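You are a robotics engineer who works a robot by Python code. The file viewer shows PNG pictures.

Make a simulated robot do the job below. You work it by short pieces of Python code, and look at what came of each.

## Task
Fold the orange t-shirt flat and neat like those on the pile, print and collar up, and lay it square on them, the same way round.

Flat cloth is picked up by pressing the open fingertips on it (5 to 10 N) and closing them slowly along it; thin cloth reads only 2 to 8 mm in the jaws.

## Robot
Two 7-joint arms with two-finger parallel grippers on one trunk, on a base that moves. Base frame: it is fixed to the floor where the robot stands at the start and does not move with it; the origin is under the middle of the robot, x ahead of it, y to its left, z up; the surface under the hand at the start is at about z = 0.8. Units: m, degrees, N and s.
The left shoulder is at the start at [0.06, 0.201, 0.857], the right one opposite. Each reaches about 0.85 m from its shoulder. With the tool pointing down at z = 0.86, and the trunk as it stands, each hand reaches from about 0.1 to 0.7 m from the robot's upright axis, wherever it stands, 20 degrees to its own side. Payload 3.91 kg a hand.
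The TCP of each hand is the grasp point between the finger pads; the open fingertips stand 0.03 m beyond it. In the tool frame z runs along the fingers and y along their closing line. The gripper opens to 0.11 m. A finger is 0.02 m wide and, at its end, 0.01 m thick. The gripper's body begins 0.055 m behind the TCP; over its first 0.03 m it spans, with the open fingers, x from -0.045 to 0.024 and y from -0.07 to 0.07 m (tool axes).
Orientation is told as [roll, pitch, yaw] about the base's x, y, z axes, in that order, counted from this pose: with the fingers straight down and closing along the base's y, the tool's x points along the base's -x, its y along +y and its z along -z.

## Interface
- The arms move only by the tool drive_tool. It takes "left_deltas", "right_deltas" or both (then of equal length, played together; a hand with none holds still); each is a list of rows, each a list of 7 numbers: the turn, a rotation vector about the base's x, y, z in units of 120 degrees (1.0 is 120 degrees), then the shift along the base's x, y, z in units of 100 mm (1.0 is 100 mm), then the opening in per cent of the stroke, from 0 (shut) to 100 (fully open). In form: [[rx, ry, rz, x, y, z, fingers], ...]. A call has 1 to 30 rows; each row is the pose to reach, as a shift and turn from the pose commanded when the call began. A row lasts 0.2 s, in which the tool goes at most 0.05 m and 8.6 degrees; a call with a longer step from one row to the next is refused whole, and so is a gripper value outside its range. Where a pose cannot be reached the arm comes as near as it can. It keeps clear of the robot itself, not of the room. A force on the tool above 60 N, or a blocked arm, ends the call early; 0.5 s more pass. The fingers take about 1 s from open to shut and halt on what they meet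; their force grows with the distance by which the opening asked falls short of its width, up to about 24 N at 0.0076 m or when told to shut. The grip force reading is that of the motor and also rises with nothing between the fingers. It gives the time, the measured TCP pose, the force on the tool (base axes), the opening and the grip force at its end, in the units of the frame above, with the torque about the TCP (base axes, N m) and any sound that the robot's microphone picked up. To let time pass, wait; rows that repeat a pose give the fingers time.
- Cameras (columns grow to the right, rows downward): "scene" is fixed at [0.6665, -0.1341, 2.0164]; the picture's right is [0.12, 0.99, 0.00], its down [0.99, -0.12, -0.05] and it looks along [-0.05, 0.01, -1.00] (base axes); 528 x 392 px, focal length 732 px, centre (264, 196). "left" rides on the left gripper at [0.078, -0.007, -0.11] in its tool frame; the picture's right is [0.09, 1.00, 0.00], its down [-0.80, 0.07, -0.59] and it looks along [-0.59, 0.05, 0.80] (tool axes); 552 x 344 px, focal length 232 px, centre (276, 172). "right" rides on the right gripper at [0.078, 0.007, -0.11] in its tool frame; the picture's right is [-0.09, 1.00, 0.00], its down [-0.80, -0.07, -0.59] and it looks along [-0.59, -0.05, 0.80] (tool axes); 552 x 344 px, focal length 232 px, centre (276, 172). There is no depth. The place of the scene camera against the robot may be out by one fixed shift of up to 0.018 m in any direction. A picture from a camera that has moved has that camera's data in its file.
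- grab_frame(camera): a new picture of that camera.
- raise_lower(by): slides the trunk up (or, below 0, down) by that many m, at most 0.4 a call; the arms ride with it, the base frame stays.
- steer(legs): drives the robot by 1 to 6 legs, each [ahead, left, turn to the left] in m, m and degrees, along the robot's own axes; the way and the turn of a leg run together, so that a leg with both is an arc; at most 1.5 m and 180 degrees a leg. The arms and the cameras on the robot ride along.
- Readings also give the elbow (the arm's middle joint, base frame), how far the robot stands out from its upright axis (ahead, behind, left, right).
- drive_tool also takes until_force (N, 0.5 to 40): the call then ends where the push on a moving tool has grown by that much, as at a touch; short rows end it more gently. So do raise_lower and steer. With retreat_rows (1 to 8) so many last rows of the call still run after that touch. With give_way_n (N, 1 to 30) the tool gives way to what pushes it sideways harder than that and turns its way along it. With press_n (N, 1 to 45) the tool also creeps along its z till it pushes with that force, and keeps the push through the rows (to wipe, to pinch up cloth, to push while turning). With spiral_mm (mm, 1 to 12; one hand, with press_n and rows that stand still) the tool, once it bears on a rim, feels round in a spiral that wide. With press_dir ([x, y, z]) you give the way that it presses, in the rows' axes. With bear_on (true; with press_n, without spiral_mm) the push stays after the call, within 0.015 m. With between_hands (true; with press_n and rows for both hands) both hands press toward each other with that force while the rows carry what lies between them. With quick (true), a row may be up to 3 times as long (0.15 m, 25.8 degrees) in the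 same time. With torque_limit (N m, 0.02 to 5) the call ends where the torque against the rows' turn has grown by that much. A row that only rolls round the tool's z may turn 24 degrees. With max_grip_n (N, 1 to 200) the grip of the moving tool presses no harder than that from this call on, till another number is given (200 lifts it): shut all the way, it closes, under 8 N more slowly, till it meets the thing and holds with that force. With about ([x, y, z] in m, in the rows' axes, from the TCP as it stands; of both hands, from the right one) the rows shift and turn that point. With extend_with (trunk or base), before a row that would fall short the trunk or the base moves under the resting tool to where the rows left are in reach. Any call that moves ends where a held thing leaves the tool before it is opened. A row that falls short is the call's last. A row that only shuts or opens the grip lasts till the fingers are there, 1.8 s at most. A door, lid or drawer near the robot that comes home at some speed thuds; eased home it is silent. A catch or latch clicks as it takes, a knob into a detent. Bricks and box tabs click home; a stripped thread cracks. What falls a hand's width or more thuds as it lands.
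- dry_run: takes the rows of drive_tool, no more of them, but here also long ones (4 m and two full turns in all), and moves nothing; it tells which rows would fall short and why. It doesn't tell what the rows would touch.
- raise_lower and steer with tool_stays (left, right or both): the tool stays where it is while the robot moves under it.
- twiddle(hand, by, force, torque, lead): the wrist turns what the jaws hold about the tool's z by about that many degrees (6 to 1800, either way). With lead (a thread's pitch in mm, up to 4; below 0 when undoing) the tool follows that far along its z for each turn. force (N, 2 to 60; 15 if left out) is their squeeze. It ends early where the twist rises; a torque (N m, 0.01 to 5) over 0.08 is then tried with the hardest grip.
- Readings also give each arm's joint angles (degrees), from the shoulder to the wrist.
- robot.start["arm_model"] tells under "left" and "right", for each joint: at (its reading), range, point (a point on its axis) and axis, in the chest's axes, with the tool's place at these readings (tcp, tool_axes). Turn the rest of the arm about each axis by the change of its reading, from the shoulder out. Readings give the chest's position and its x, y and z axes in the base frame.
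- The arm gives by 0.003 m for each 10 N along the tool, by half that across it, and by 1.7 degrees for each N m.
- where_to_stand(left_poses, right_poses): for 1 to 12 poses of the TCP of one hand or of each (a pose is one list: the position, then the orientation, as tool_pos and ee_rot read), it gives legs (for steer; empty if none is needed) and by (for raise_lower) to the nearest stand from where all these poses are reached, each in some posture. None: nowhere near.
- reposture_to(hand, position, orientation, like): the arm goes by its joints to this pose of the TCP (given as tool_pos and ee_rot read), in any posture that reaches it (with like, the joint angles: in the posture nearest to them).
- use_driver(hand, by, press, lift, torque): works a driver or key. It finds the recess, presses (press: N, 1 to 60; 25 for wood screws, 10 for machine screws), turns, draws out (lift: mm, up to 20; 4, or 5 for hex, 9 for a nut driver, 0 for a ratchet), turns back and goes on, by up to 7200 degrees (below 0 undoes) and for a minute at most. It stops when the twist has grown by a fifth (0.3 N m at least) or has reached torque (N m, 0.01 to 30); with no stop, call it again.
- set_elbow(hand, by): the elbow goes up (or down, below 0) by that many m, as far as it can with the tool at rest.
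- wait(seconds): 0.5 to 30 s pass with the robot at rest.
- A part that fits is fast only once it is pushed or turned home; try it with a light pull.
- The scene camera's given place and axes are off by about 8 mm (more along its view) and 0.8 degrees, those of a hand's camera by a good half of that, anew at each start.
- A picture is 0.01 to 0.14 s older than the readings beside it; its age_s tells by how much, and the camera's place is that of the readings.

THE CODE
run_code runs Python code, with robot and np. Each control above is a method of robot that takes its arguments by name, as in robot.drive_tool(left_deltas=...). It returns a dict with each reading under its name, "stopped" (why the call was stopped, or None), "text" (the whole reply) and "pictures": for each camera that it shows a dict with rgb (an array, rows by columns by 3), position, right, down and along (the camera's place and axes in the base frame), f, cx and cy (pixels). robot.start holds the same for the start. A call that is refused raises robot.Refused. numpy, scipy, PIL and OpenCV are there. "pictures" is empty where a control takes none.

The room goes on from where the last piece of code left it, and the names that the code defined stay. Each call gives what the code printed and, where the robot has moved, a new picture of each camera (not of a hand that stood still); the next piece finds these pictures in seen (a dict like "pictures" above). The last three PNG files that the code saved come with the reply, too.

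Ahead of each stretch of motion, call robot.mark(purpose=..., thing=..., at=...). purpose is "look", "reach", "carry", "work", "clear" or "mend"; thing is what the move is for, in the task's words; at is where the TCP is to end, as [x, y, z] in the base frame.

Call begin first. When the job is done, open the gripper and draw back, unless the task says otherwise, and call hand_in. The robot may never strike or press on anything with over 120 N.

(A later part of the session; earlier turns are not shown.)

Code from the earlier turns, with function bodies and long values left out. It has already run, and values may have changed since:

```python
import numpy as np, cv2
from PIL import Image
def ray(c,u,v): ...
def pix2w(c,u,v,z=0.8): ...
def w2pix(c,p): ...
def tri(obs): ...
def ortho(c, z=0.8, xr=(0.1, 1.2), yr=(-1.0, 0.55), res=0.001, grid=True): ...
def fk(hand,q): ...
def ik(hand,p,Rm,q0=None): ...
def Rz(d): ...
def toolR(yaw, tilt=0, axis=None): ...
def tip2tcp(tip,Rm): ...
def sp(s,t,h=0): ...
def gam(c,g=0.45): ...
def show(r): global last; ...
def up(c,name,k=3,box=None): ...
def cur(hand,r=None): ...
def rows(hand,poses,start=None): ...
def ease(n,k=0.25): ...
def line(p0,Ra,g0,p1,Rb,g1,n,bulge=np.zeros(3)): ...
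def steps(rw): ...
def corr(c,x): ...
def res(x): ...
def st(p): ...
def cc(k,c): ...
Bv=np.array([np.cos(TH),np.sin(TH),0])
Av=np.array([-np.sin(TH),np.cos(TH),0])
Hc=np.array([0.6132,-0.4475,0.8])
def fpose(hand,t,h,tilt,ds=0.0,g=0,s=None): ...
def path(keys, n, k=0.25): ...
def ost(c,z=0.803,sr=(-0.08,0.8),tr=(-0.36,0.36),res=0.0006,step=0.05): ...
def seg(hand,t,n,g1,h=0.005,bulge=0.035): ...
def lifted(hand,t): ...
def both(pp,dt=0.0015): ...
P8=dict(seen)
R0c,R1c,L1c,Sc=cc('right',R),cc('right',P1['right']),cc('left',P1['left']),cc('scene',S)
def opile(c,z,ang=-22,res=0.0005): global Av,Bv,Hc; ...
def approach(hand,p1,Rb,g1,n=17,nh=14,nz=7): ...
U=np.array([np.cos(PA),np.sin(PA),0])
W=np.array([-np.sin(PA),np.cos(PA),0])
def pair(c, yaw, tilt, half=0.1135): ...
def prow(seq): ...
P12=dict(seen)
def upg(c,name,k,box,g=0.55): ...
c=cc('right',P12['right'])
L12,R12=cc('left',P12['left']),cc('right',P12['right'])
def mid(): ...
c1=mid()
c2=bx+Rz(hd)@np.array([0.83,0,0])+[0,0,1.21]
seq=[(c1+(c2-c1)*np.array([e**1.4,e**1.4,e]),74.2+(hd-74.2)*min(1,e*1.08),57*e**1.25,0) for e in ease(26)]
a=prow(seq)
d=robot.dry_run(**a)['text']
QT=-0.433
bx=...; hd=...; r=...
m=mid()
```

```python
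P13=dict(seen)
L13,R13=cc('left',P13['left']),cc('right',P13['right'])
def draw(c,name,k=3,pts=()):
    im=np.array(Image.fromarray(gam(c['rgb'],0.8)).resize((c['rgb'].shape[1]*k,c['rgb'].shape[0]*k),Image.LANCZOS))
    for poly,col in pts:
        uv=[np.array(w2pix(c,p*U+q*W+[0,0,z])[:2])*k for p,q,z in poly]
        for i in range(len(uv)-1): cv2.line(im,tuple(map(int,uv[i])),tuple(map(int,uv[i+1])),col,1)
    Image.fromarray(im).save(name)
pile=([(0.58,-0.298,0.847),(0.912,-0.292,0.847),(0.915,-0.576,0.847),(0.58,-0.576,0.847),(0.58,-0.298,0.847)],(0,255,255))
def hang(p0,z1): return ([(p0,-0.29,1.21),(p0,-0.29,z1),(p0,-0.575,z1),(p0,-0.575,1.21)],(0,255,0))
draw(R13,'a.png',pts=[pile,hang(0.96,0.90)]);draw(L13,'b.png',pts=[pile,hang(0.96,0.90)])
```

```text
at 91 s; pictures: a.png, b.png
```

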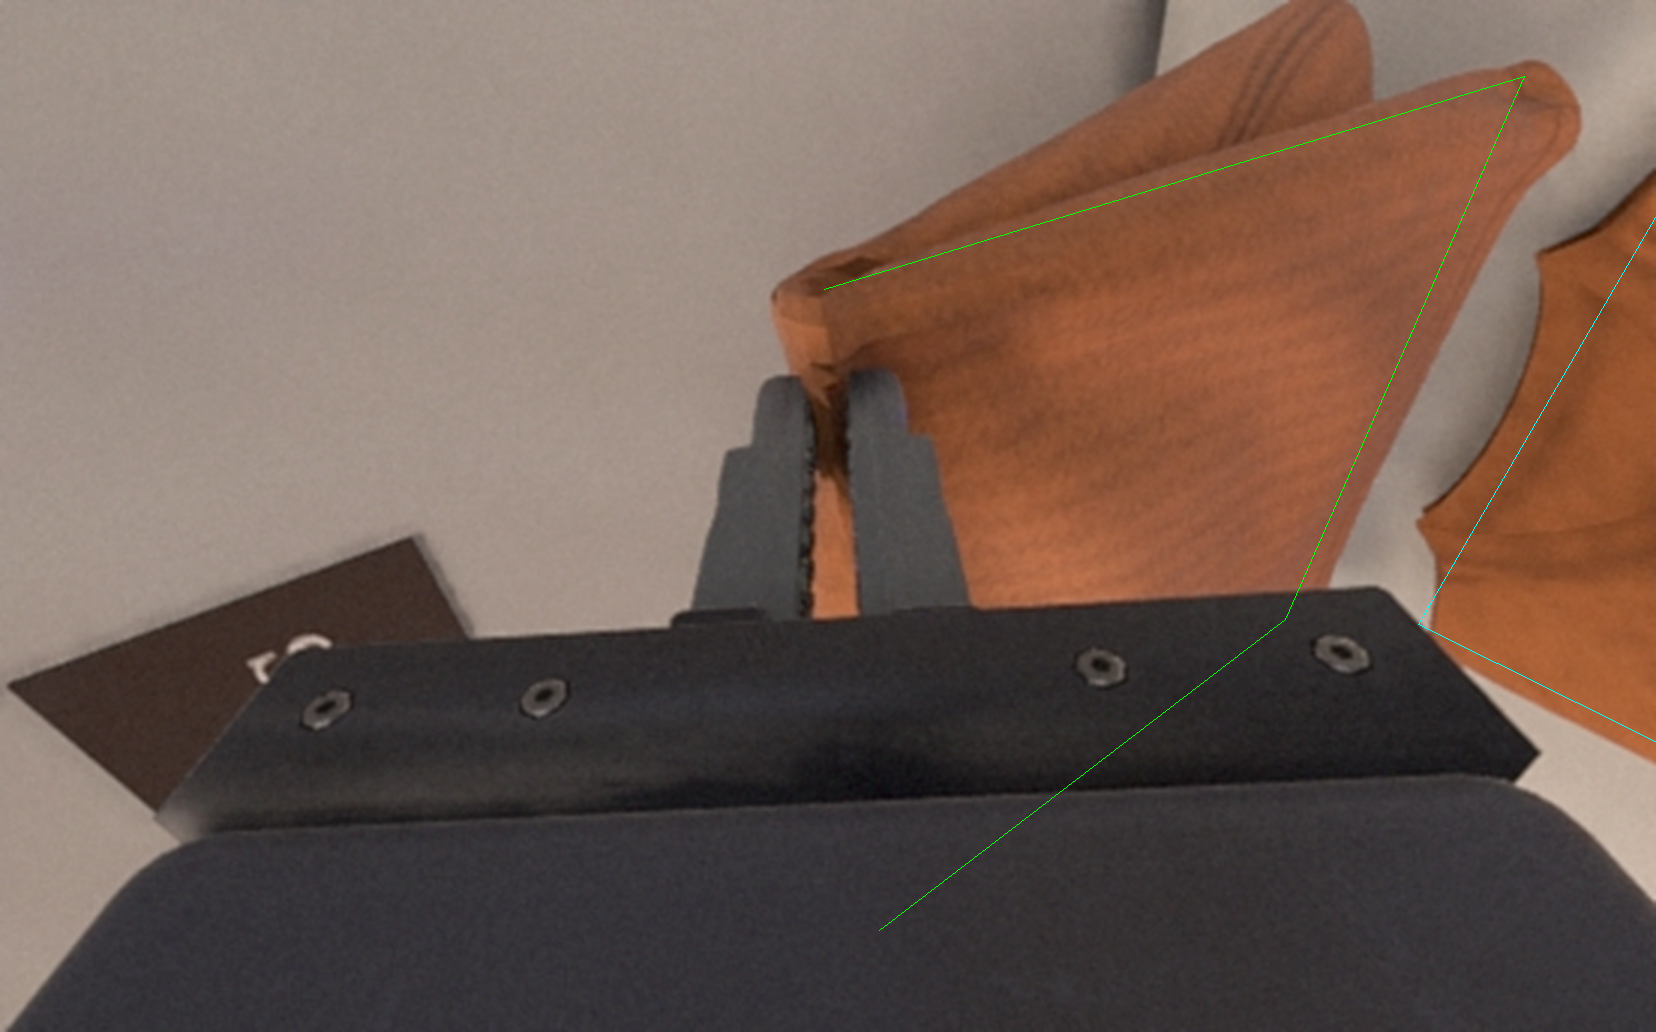

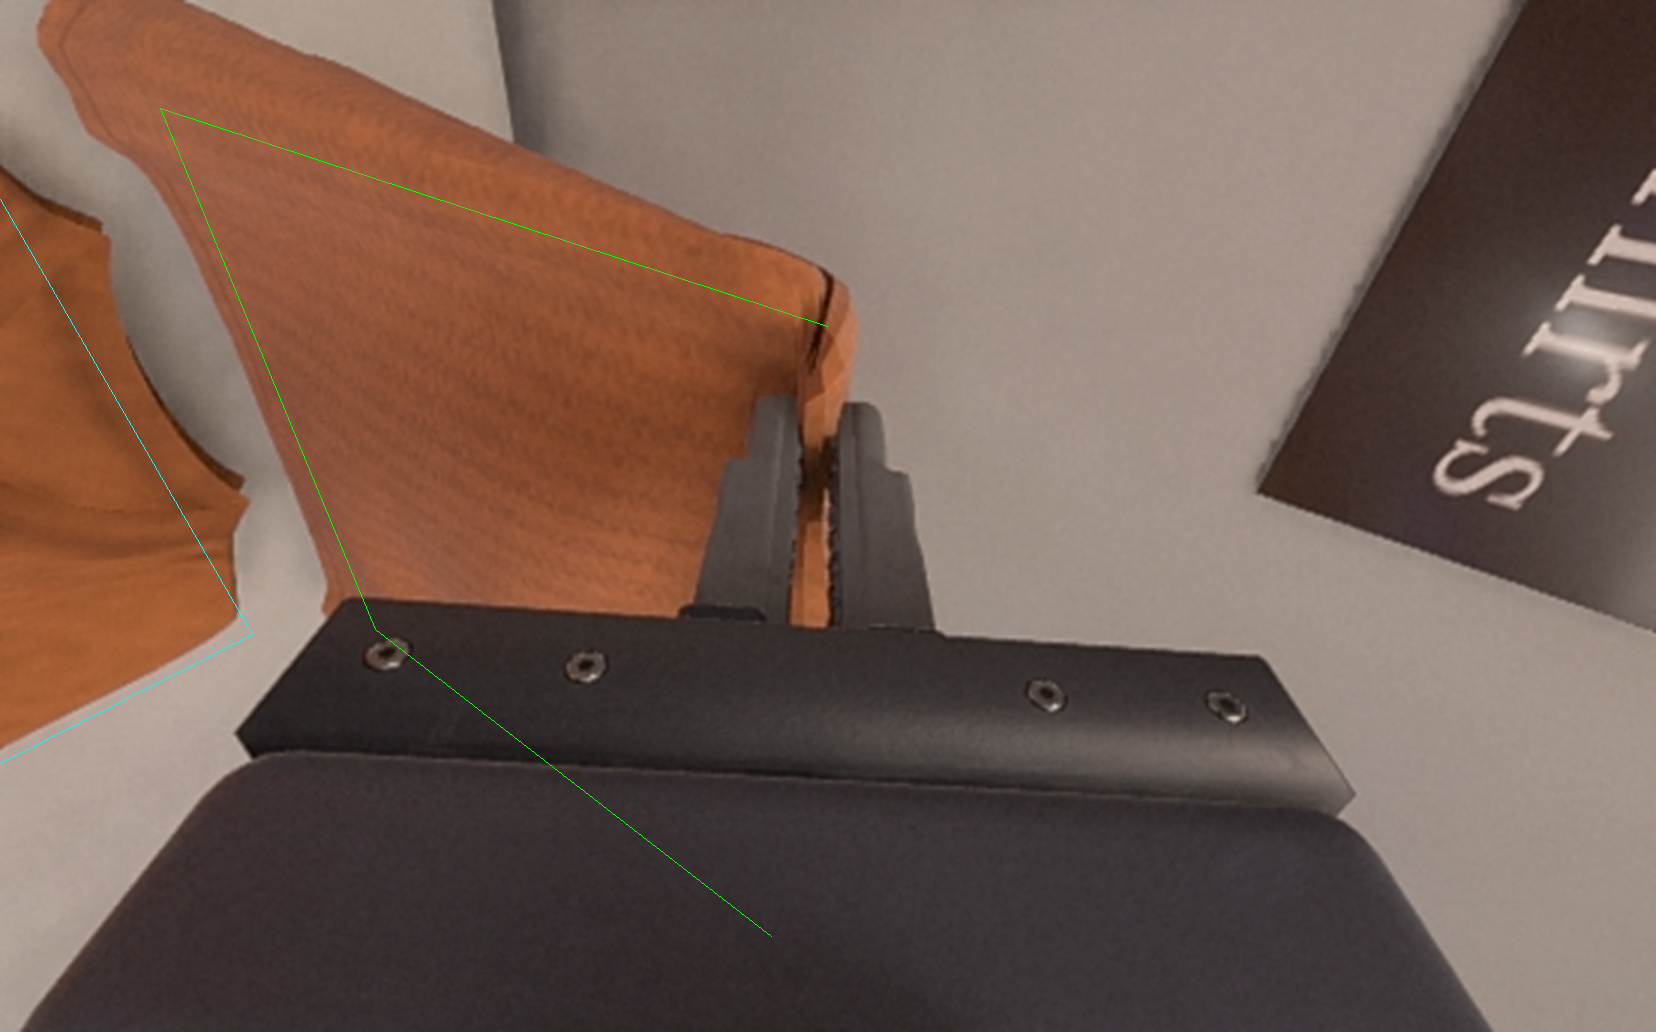

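```python
def lay(keys,n,k=0.22,yaw=-21.3):
    pp=path(keys,n,k)
    return prow([(p*U+q*W+[0,0,z],yaw,ti,g) for p,z,ti,q,g in pp]),pp
m=mid();q0=m@W
a,pp=lay([(m@U,m[2],57,q0,0),(0.954,1.172,55,QT,0),(0.936,1.144,53,QT,0),(0.90,1.116,51,QT,0),(0.81,1.04,47,QT,0)],15)
print(steps(a['left_deltas']));d=robot.dry_run(**a)['text'];print(d)
if 'every row' in d:
    robot.mark(purpose='carry',thing='orange t-shirt: lay it on the pile',at=list(map(float,pair(0.598*U+QT*W+[0,0,0.866],-21.3,40)[0][0])))
    r=robot.drive_tool(**a);show(r)
```

```text
(np.float64(0.0193), np.float64(1.18))
every row is in reach
stopped: None t 95.7
left [0.6156, -0.5856, 1.0604] [47.1, 0.0, -111.2] F [-0.5, -0.1, -0.5] w 0.0067 g 19.7 q [-34.0, 47.7, -31.3, 90.0, -53.8, 7.3, -27.0]
right [0.5332, -0.7972, 1.0608] [-47.0, -0.1, 68.8] F [0.1, 0.3, -0.6] w 0.007 g 17.8 q [-34.6, 47.8, -32.5, 90.1, -48.2, 6.7, -32.0]
base [-0.0408, -0.4553, -21.3] chest [-0.0381, -0.4536, 1.1365]
at 96 s; pictures: scene, right, left
```

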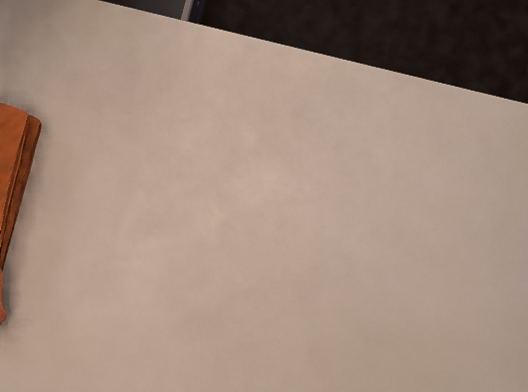

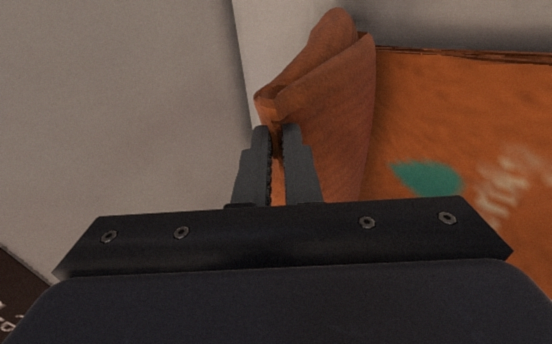

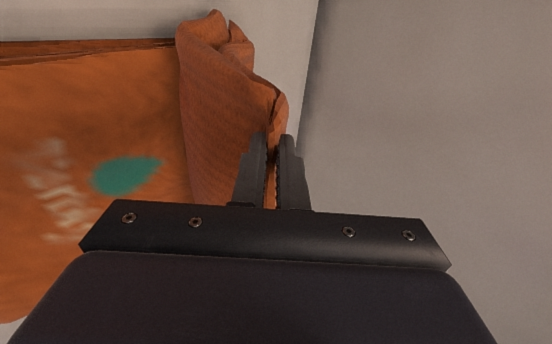

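```python
P14=dict(seen)
L14,R14=cc('left',P14['left']),cc('right',P14['right'])
upg(P14['right'],'a.png',6,(230,0,460,200),0.75);upg(P14['left'],'b.png',6,(110,0,340,200),0.75)
Image.fromarray(np.hstack([opile(L14,0.853,-21.5),opile(R14,0.853,-21.5)])).save('c.png')
```

```text
at 96 s; pictures: a.png, b.png, c.png
```

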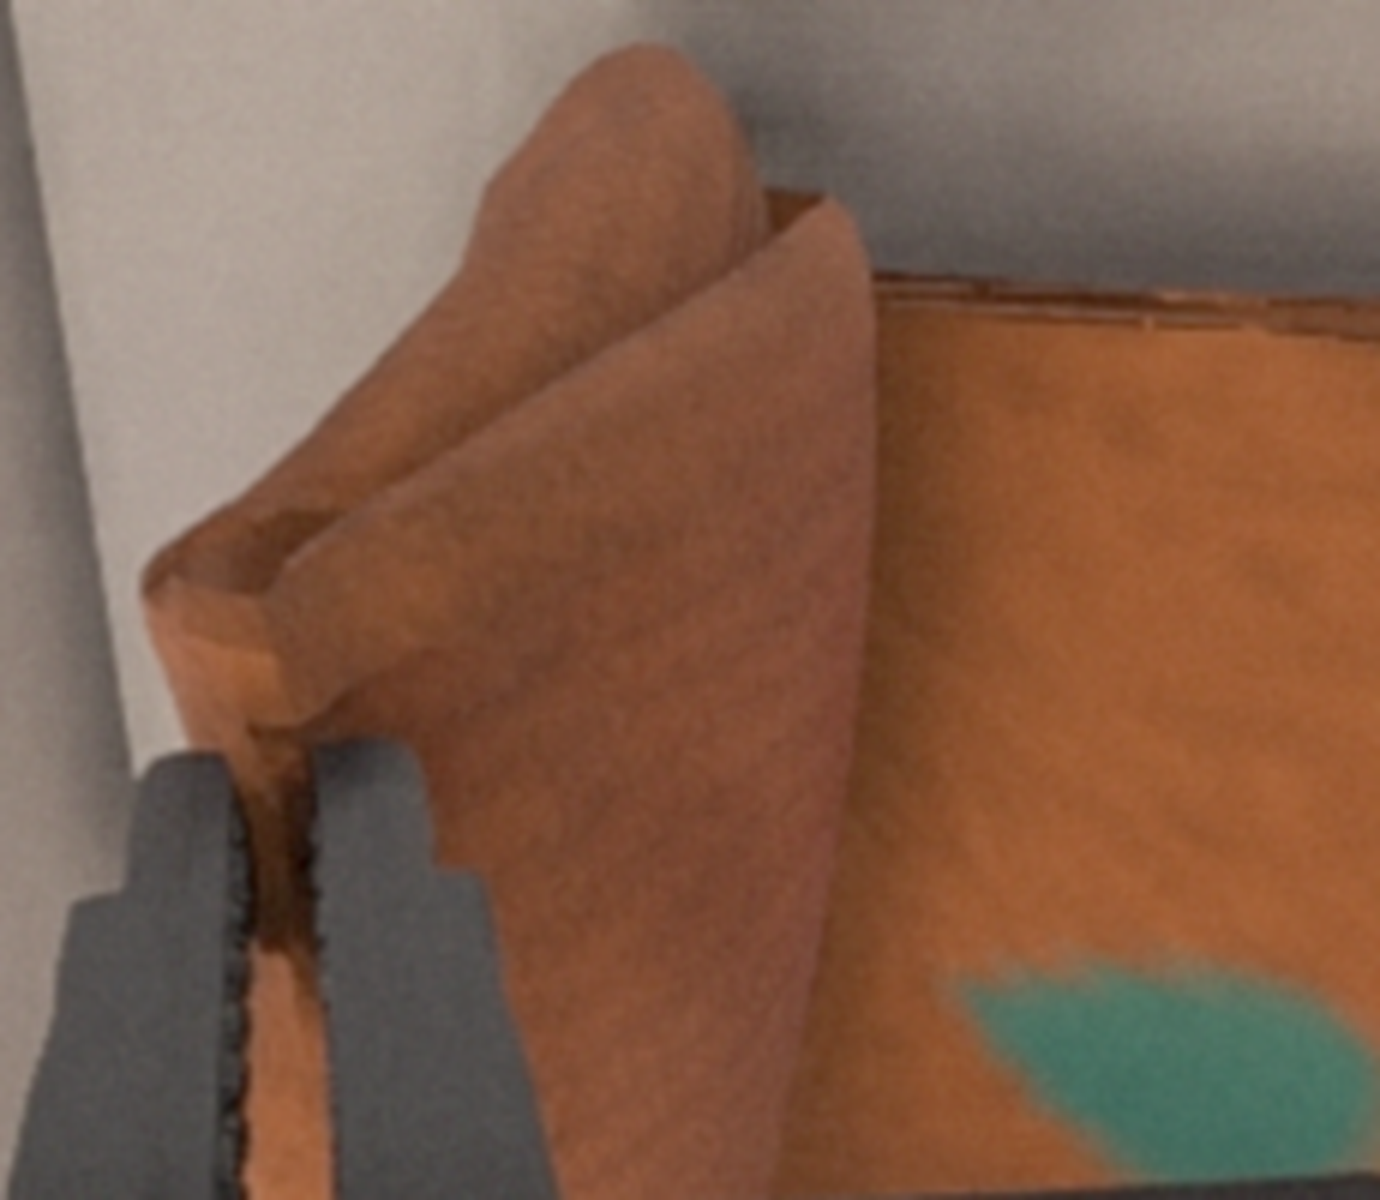

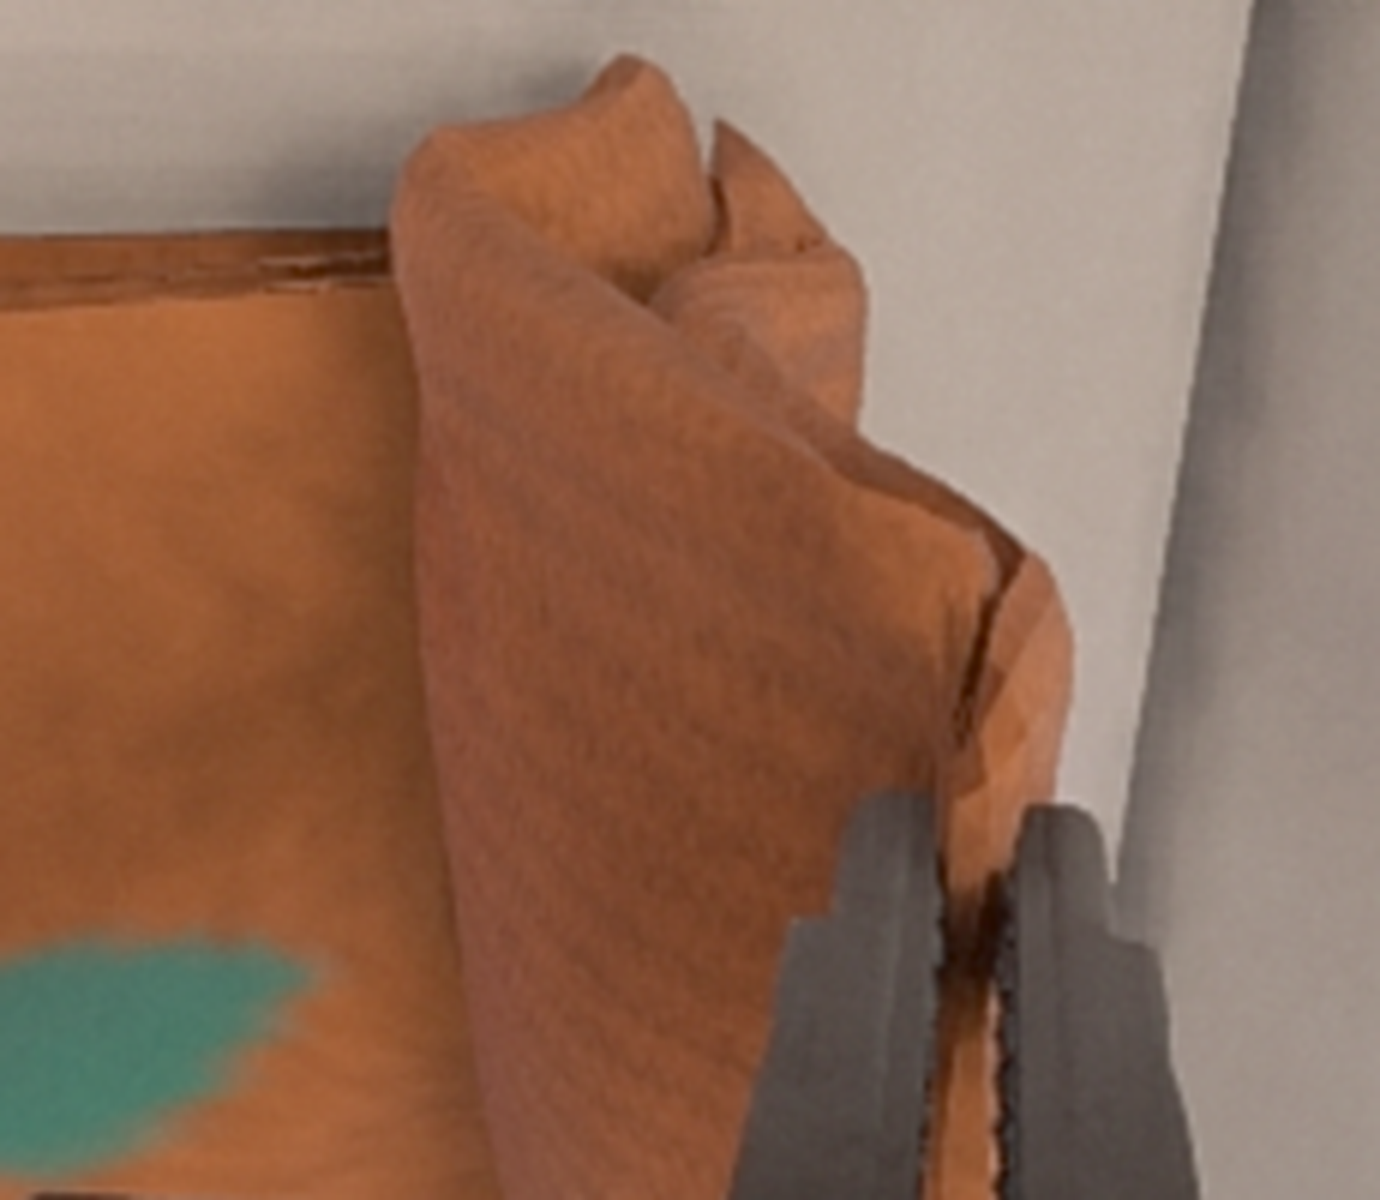

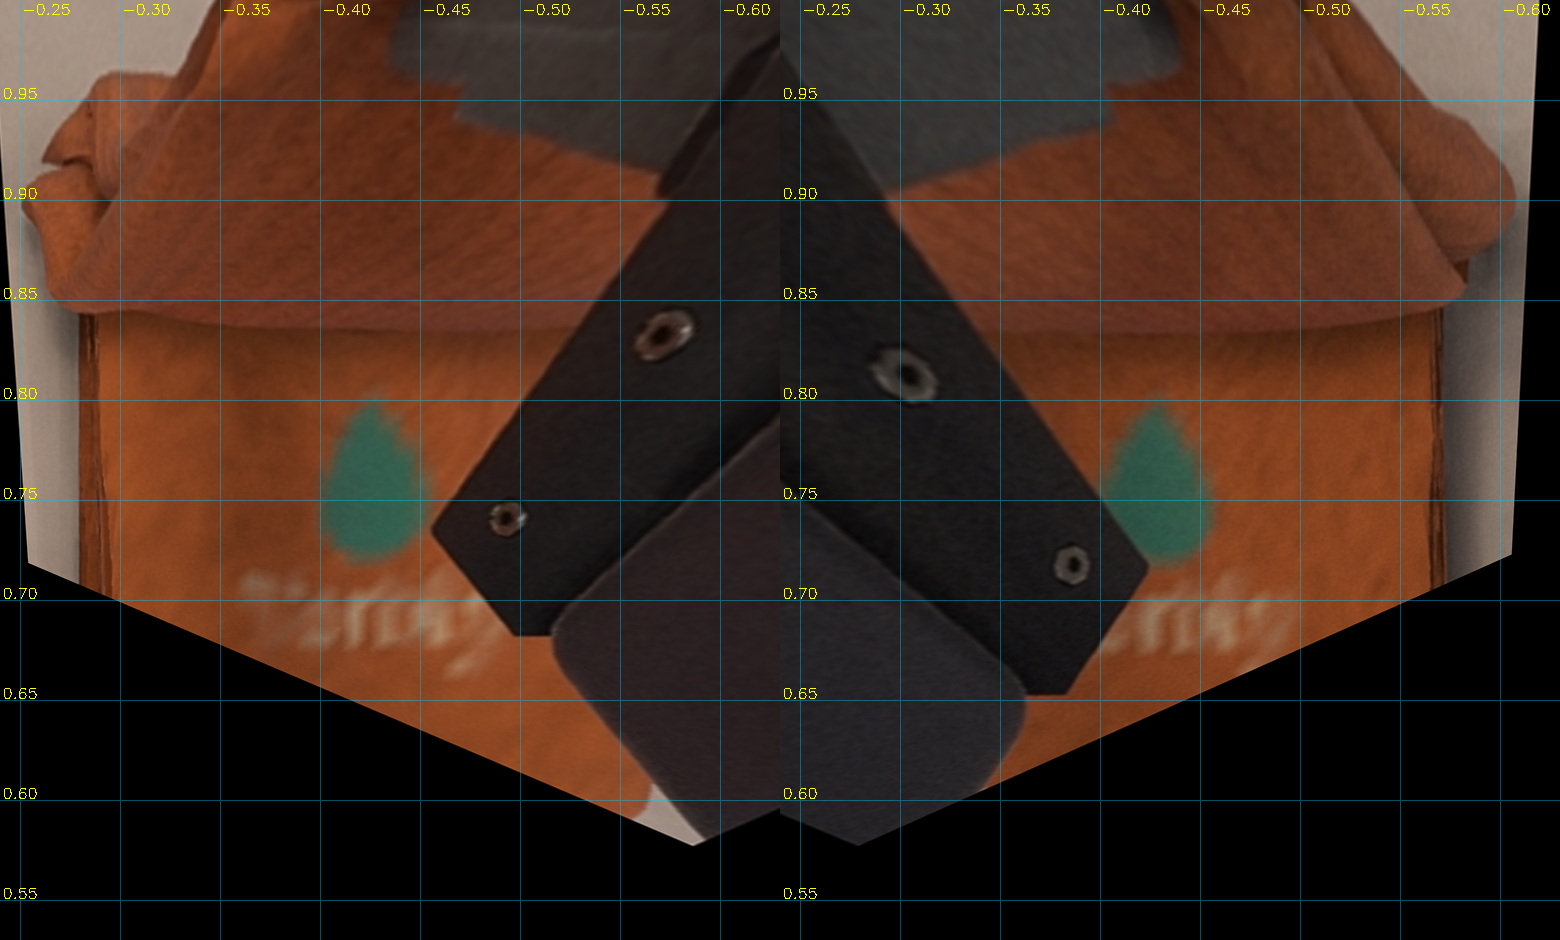

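```python
QT=-0.431
m=mid()
a,pp=lay([(m@U,m[2],47,m@W,0),(0.745,0.982,45,QT,0),(0.68,0.924,43,QT,0),(0.635,0.886,41,QT,0),(0.597,0.869,40,QT,0)],18,0.25)
print(steps(a['left_deltas']));d=robot.dry_run(**a)['text'];print(d)
if 'every row' in d:
    r=robot.drive_tool(**a);show(r);m=mid();print(m@U,m@W,m[2])
```

```text
(np.float64(0.0196), np.float64(0.72))
every row is in reach
stopped: None t 101.8
left [0.4212, -0.5068, 0.8933] [40.4, -0.2, -111.3] F [1.8, -0.4, 3.4] w 0.0072 g 22.0 q [-25.4, 55.0, -15.3, 128.6, 24.4, -40.1, -101.2]
right [0.3388, -0.7179, 0.8931] [-40.4, -0.3, 68.7] F [2.5, -0.8, 3.5] w 0.0074 g 18.6 q [-62.0, 79.3, -54.6, 128.4, -17.7, -36.4, -27.0]
base [-0.0407, -0.4553, -21.3] chest [-0.0385, -0.4529, 1.1366]
0.5974291110001021 -0.4303829240665721 0.870354076951858
at 102 s; pictures: scene, right, left
```

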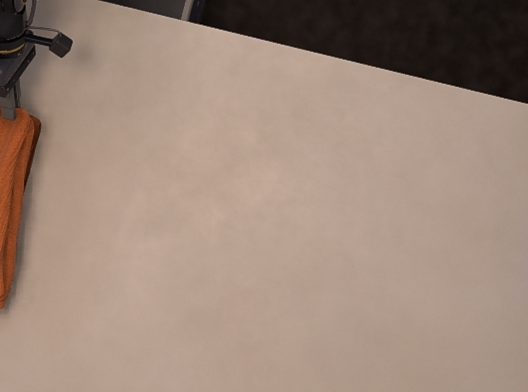

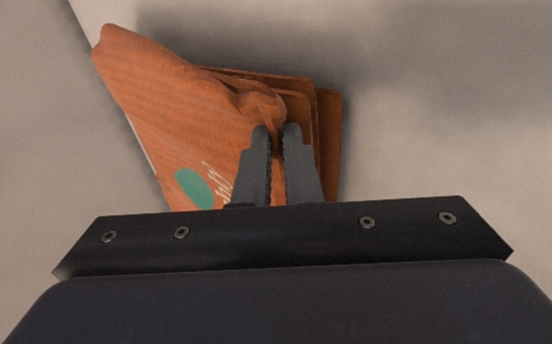

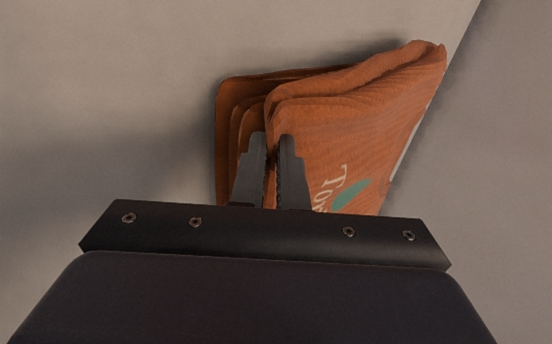

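```python
P15=dict(seen)
L15,R15=cc('left',P15['left']),cc('right',P15['right'])
upg(P15['right'],'a.png',6,(80,10,360,215),0.75);upg(P15['left'],'b.png',6,(200,25,460,220),0.75)
Image.fromarray(np.hstack([opile(cc('scene',P15['scene']),0.87,-21.5)[:,:300],opile(L15,0.87,-21.5)[:,:500],opile(R15,0.87,-21.5)[:,200:]])).save('c.png')
```

```text
at 102 s; pictures: a.png, b.png, c.png
```

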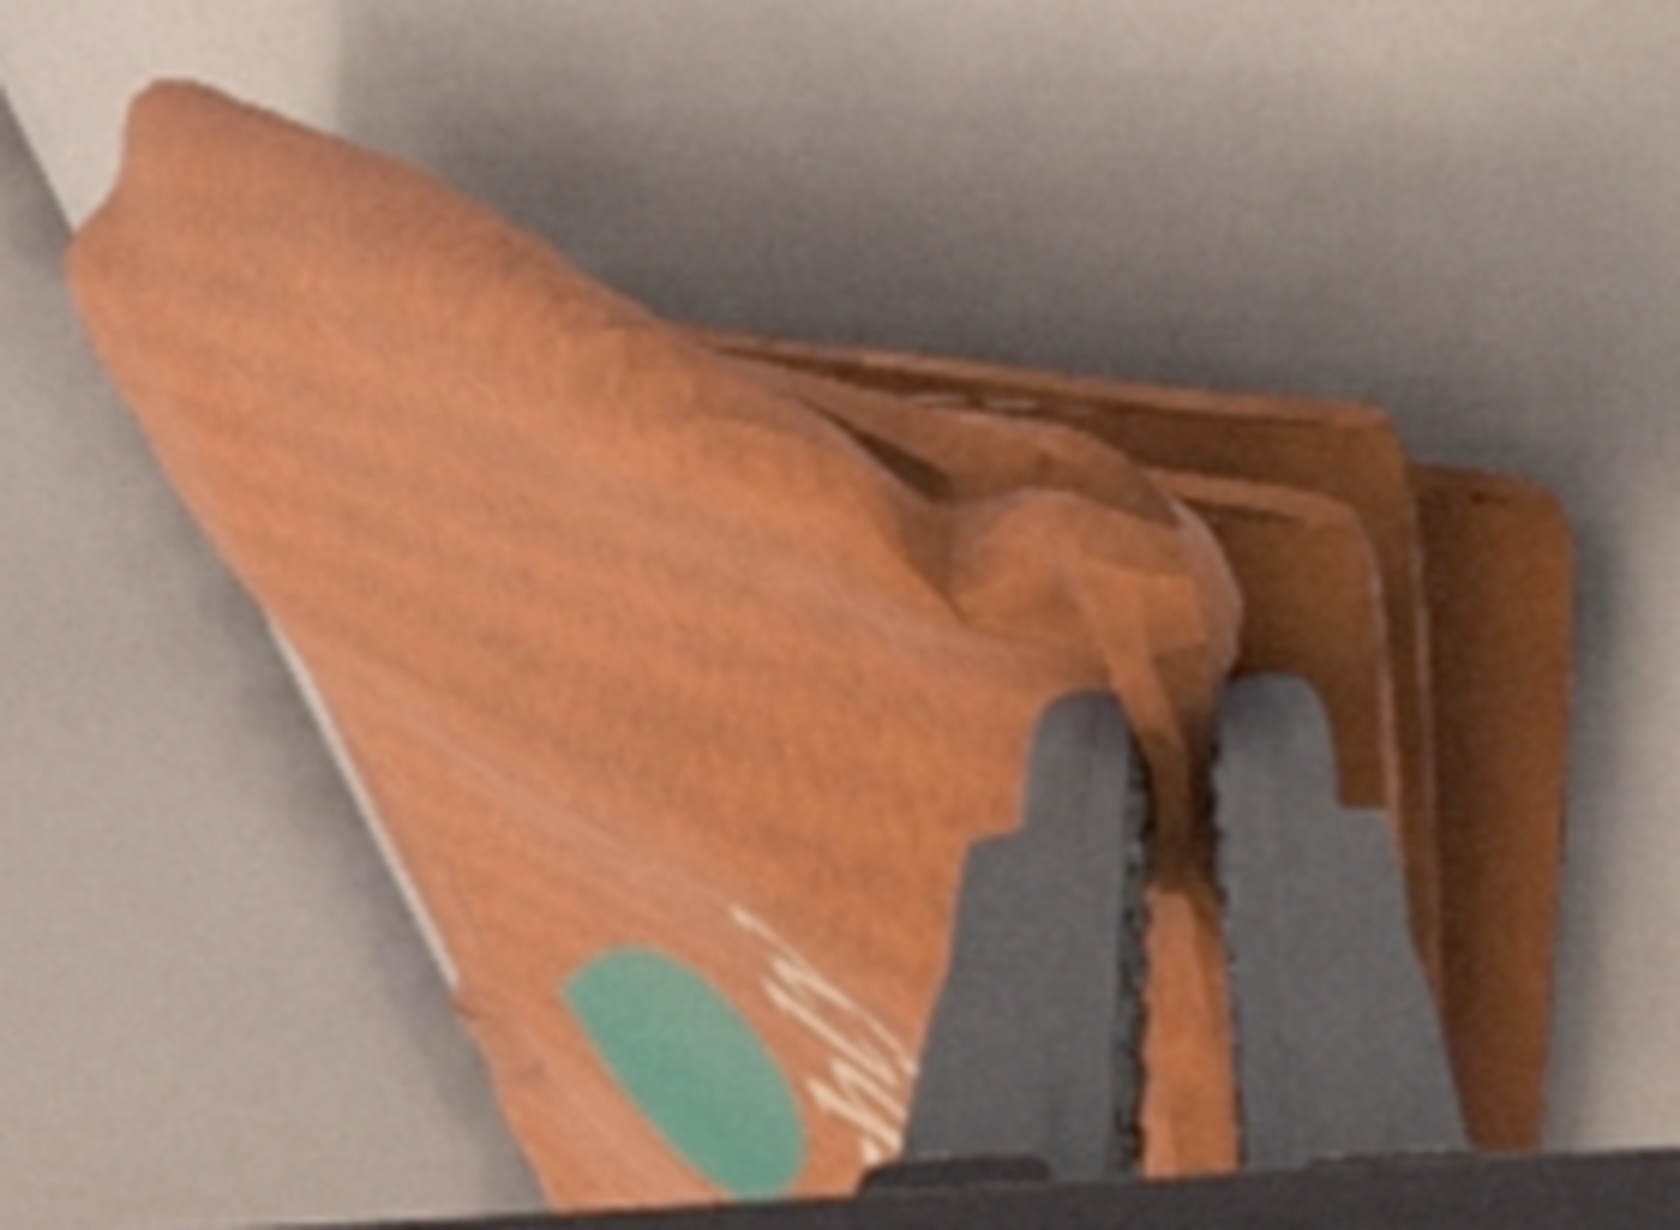

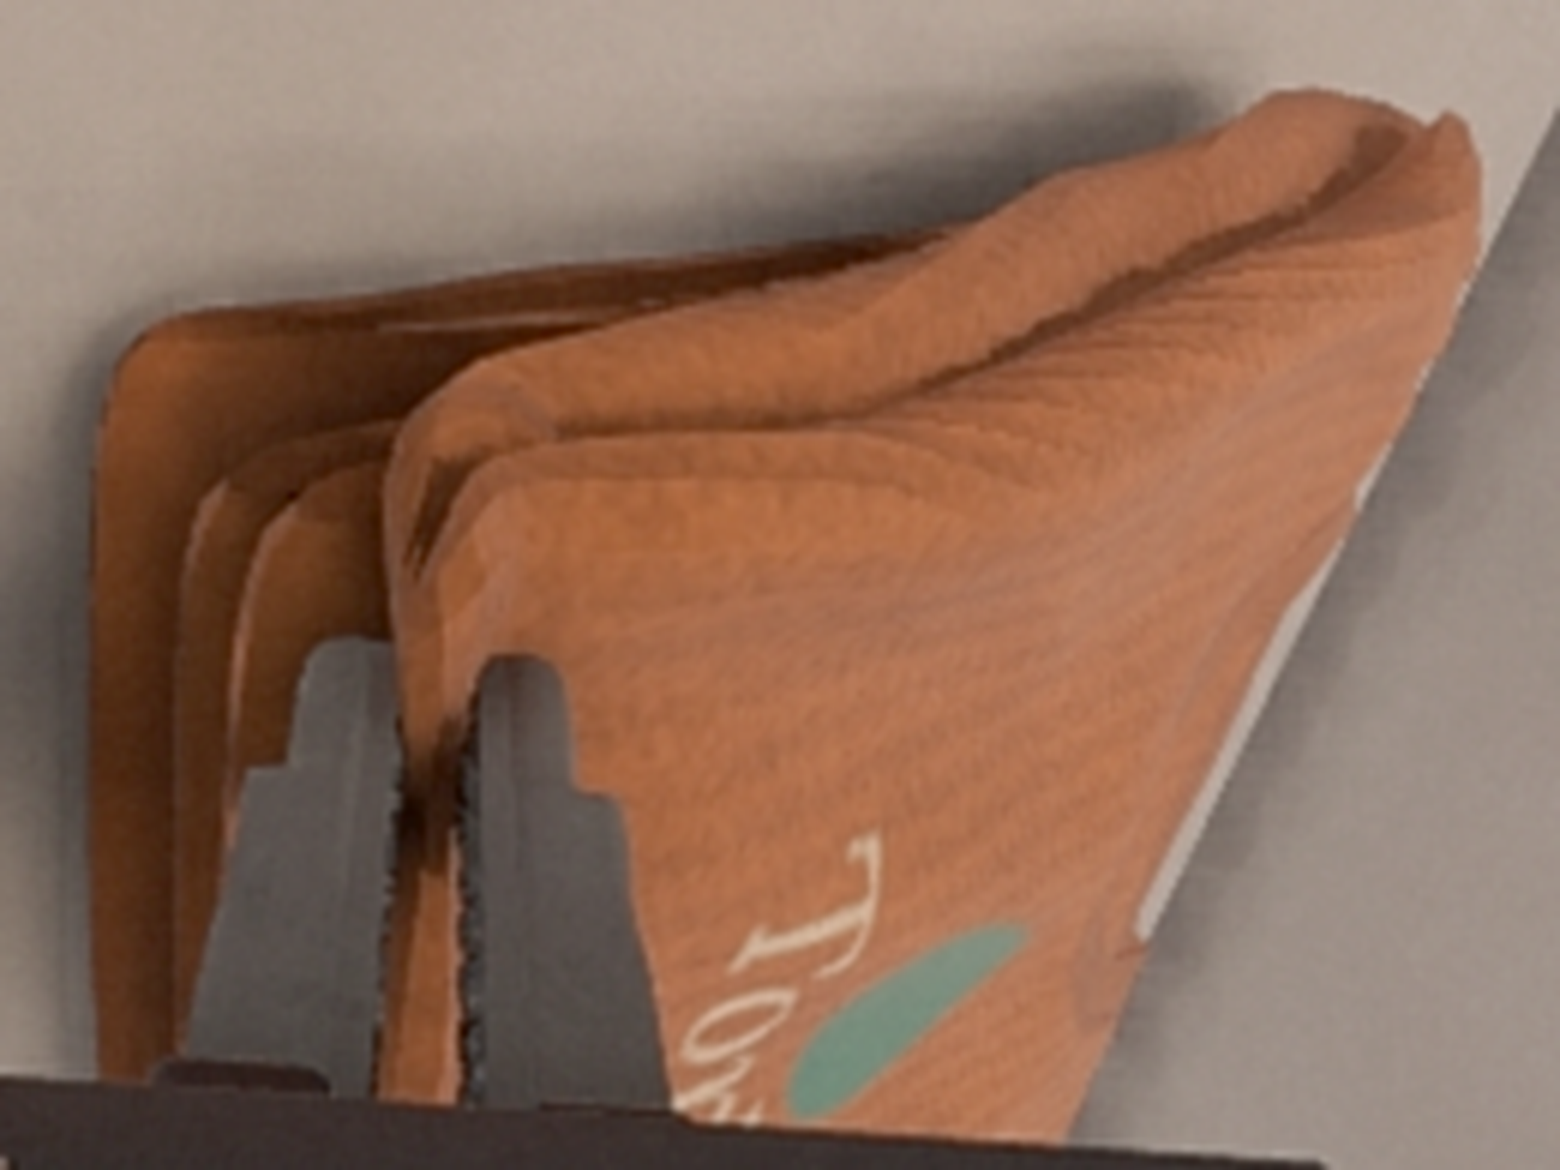

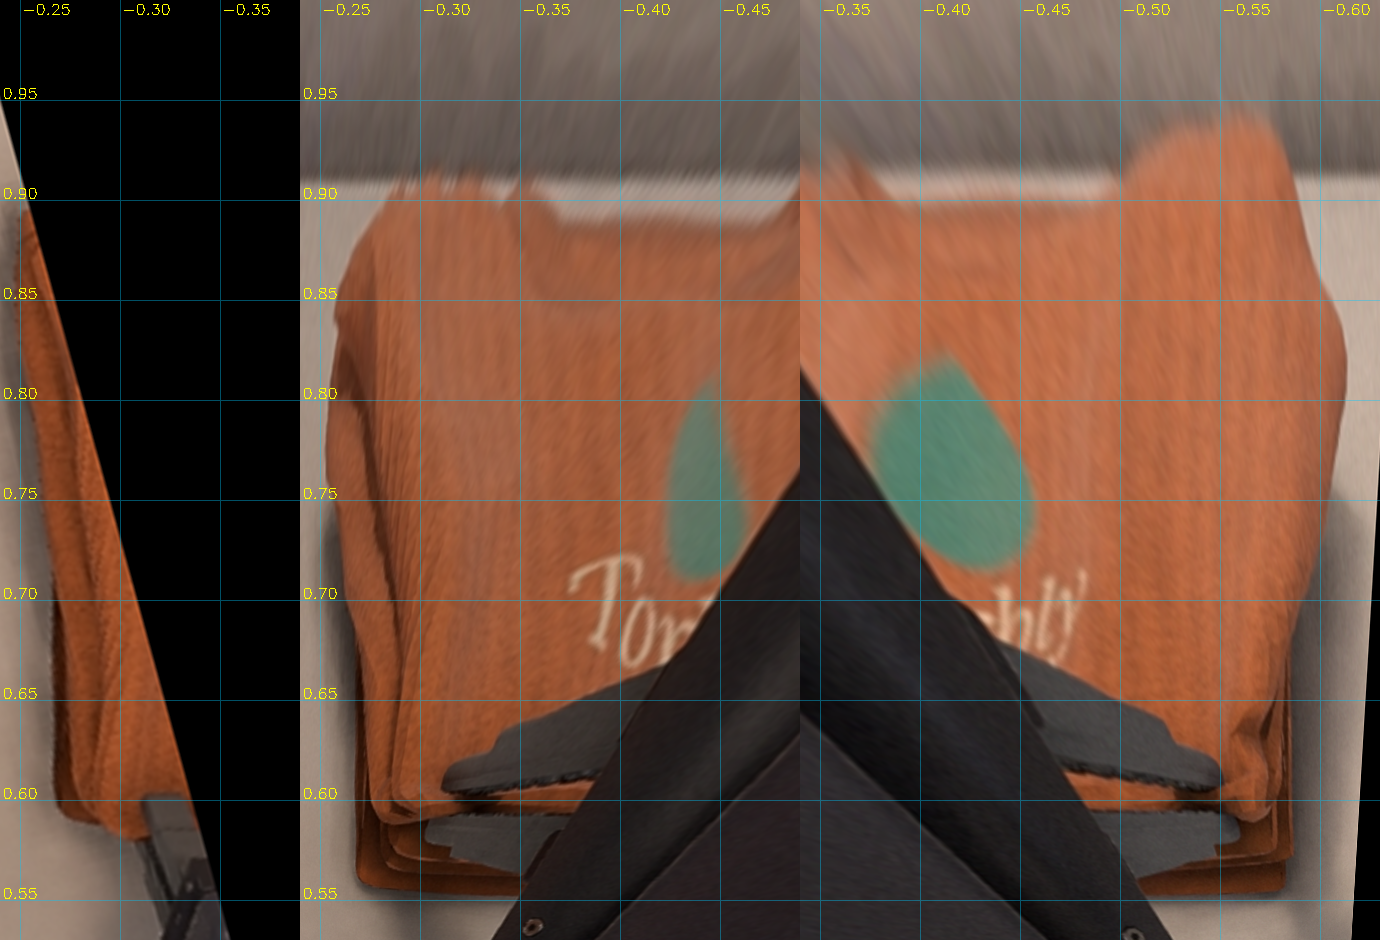

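```python
rel=[(0.597,0.872,39,14,0.1135),(0.592,0.876,37,24,0.113),(0.585,0.880,35,35,0.113),(0.578,0.883,33,42,0.113),(0.568,0.886,31,45,0.113),(0.558,0.892,29,45,0.113),(0.551,0.906,27,45,0.113),(0.550,0.93,24,45,0.116)]
for e in ease(10,0.3)[0:]:
    rel.append((0.55+0.15*e**1.6,0.935+0.175*e,24-24*e,45,0.118+0.05*e))
a=prow([(p*U+QT*W+[0,0,z],-21.3,ti,g,h) for p,z,ti,g,h in rel])
print(steps(a['left_deltas']));d=robot.dry_run(**a)['text'];print(d)
a1=prow([(p*U+QT*W+[0,0,z],-21.3,ti,g,h) for p,z,ti,g,h in rel])
if 'every row' in d:
    robot.mark(purpose='clear',thing='orange t-shirt',at=list(map(float,pair(0.70*U+QT*W+[0,0,1.11],-21.3,0,0.168)[0][0])))
    r=robot.drive_tool(**a);show(r)
```

```text
(np.float64(0.0373), np.float64(3.24))
every row is in reach
stopped: None t 106.0
left [0.5525, -0.5012, 1.1387] [-0.4, 0.2, -111.3] F [-0.2, 0.0, 0.1] w 0.049 g 0.1 q [-40.8, 53.9, -65.2, 64.1, 27.4, 82.9, -102.5]
right [0.4304, -0.815, 1.1386] [0.4, 0.2, 69.0] F [0.1, 0.2, -0.1] w 0.0499 g 0.0 q [-14.7, 39.8, -5.9, 64.3, -16.4, 80.3, -76.6]
base [-0.0408, -0.4553, -21.3] chest [-0.0383, -0.4539, 1.1365]
at 106 s; pictures: scene, right, left
```

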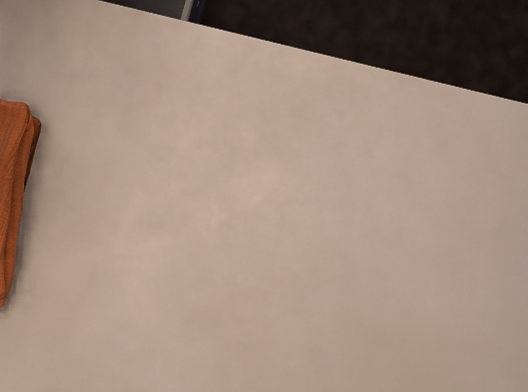

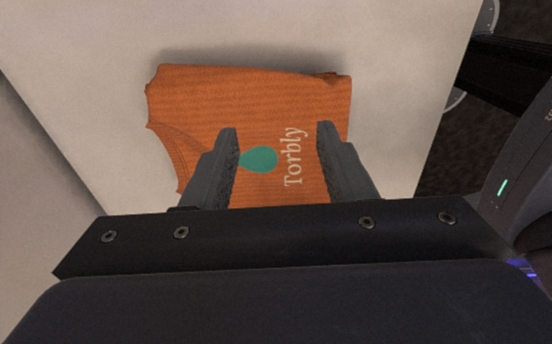

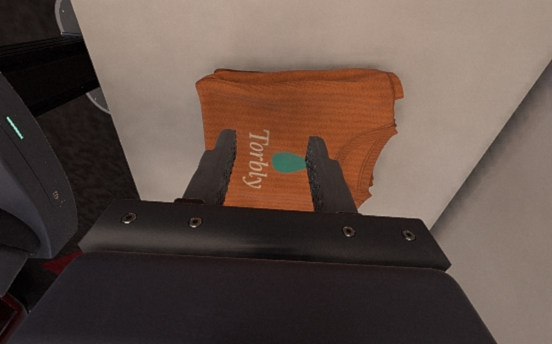

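```python
P16=dict(seen)
L16,R16,S16=cc('left',P16['left']),cc('right',P16['right']),cc('scene',P16['scene'])
upg(P16['right'],'a.png',7,(135,50,365,215),0.8);upg(P16['left'],'b.png',7,(185,55,415,220),0.8)
def opile2(c,z,res=0.0005,sr=(-0.65,-0.21),tr=(0.53,0.99)):
    global Hc,Av,Bv
    sv=(Hc,Av,Bv);Bv=U;Av=W;Hc=np.array([0,0,0.8])
    im=ost(c,z=z,sr=sr,tr=tr,res=res);Hc,Av,Bv=sv
    poly=np.array([(0.58,-0.298),(0.912,-0.288),(0.93,-0.35),(0.93,-0.495),(0.915,-0.57),(0.58,-0.572)])
    cv2.polylines(im,[np.array([[(sr[1]-q)/res,(tr[1]-p)/res] for p,q in poly]).astype(np.int32)],True,(0,255,0),1)
    return im
A_=opile2(L16,0.875);B_=opile2(R16,0.875);k=A_.shape[1]//2
Image.fromarray(np.hstack([opile2(S16,0.865)[:,:300],A_[:,:k],B_[:,k:]])).save('c.png')
```

```text
at 106 s; pictures: a.png, b.png, c.png
```

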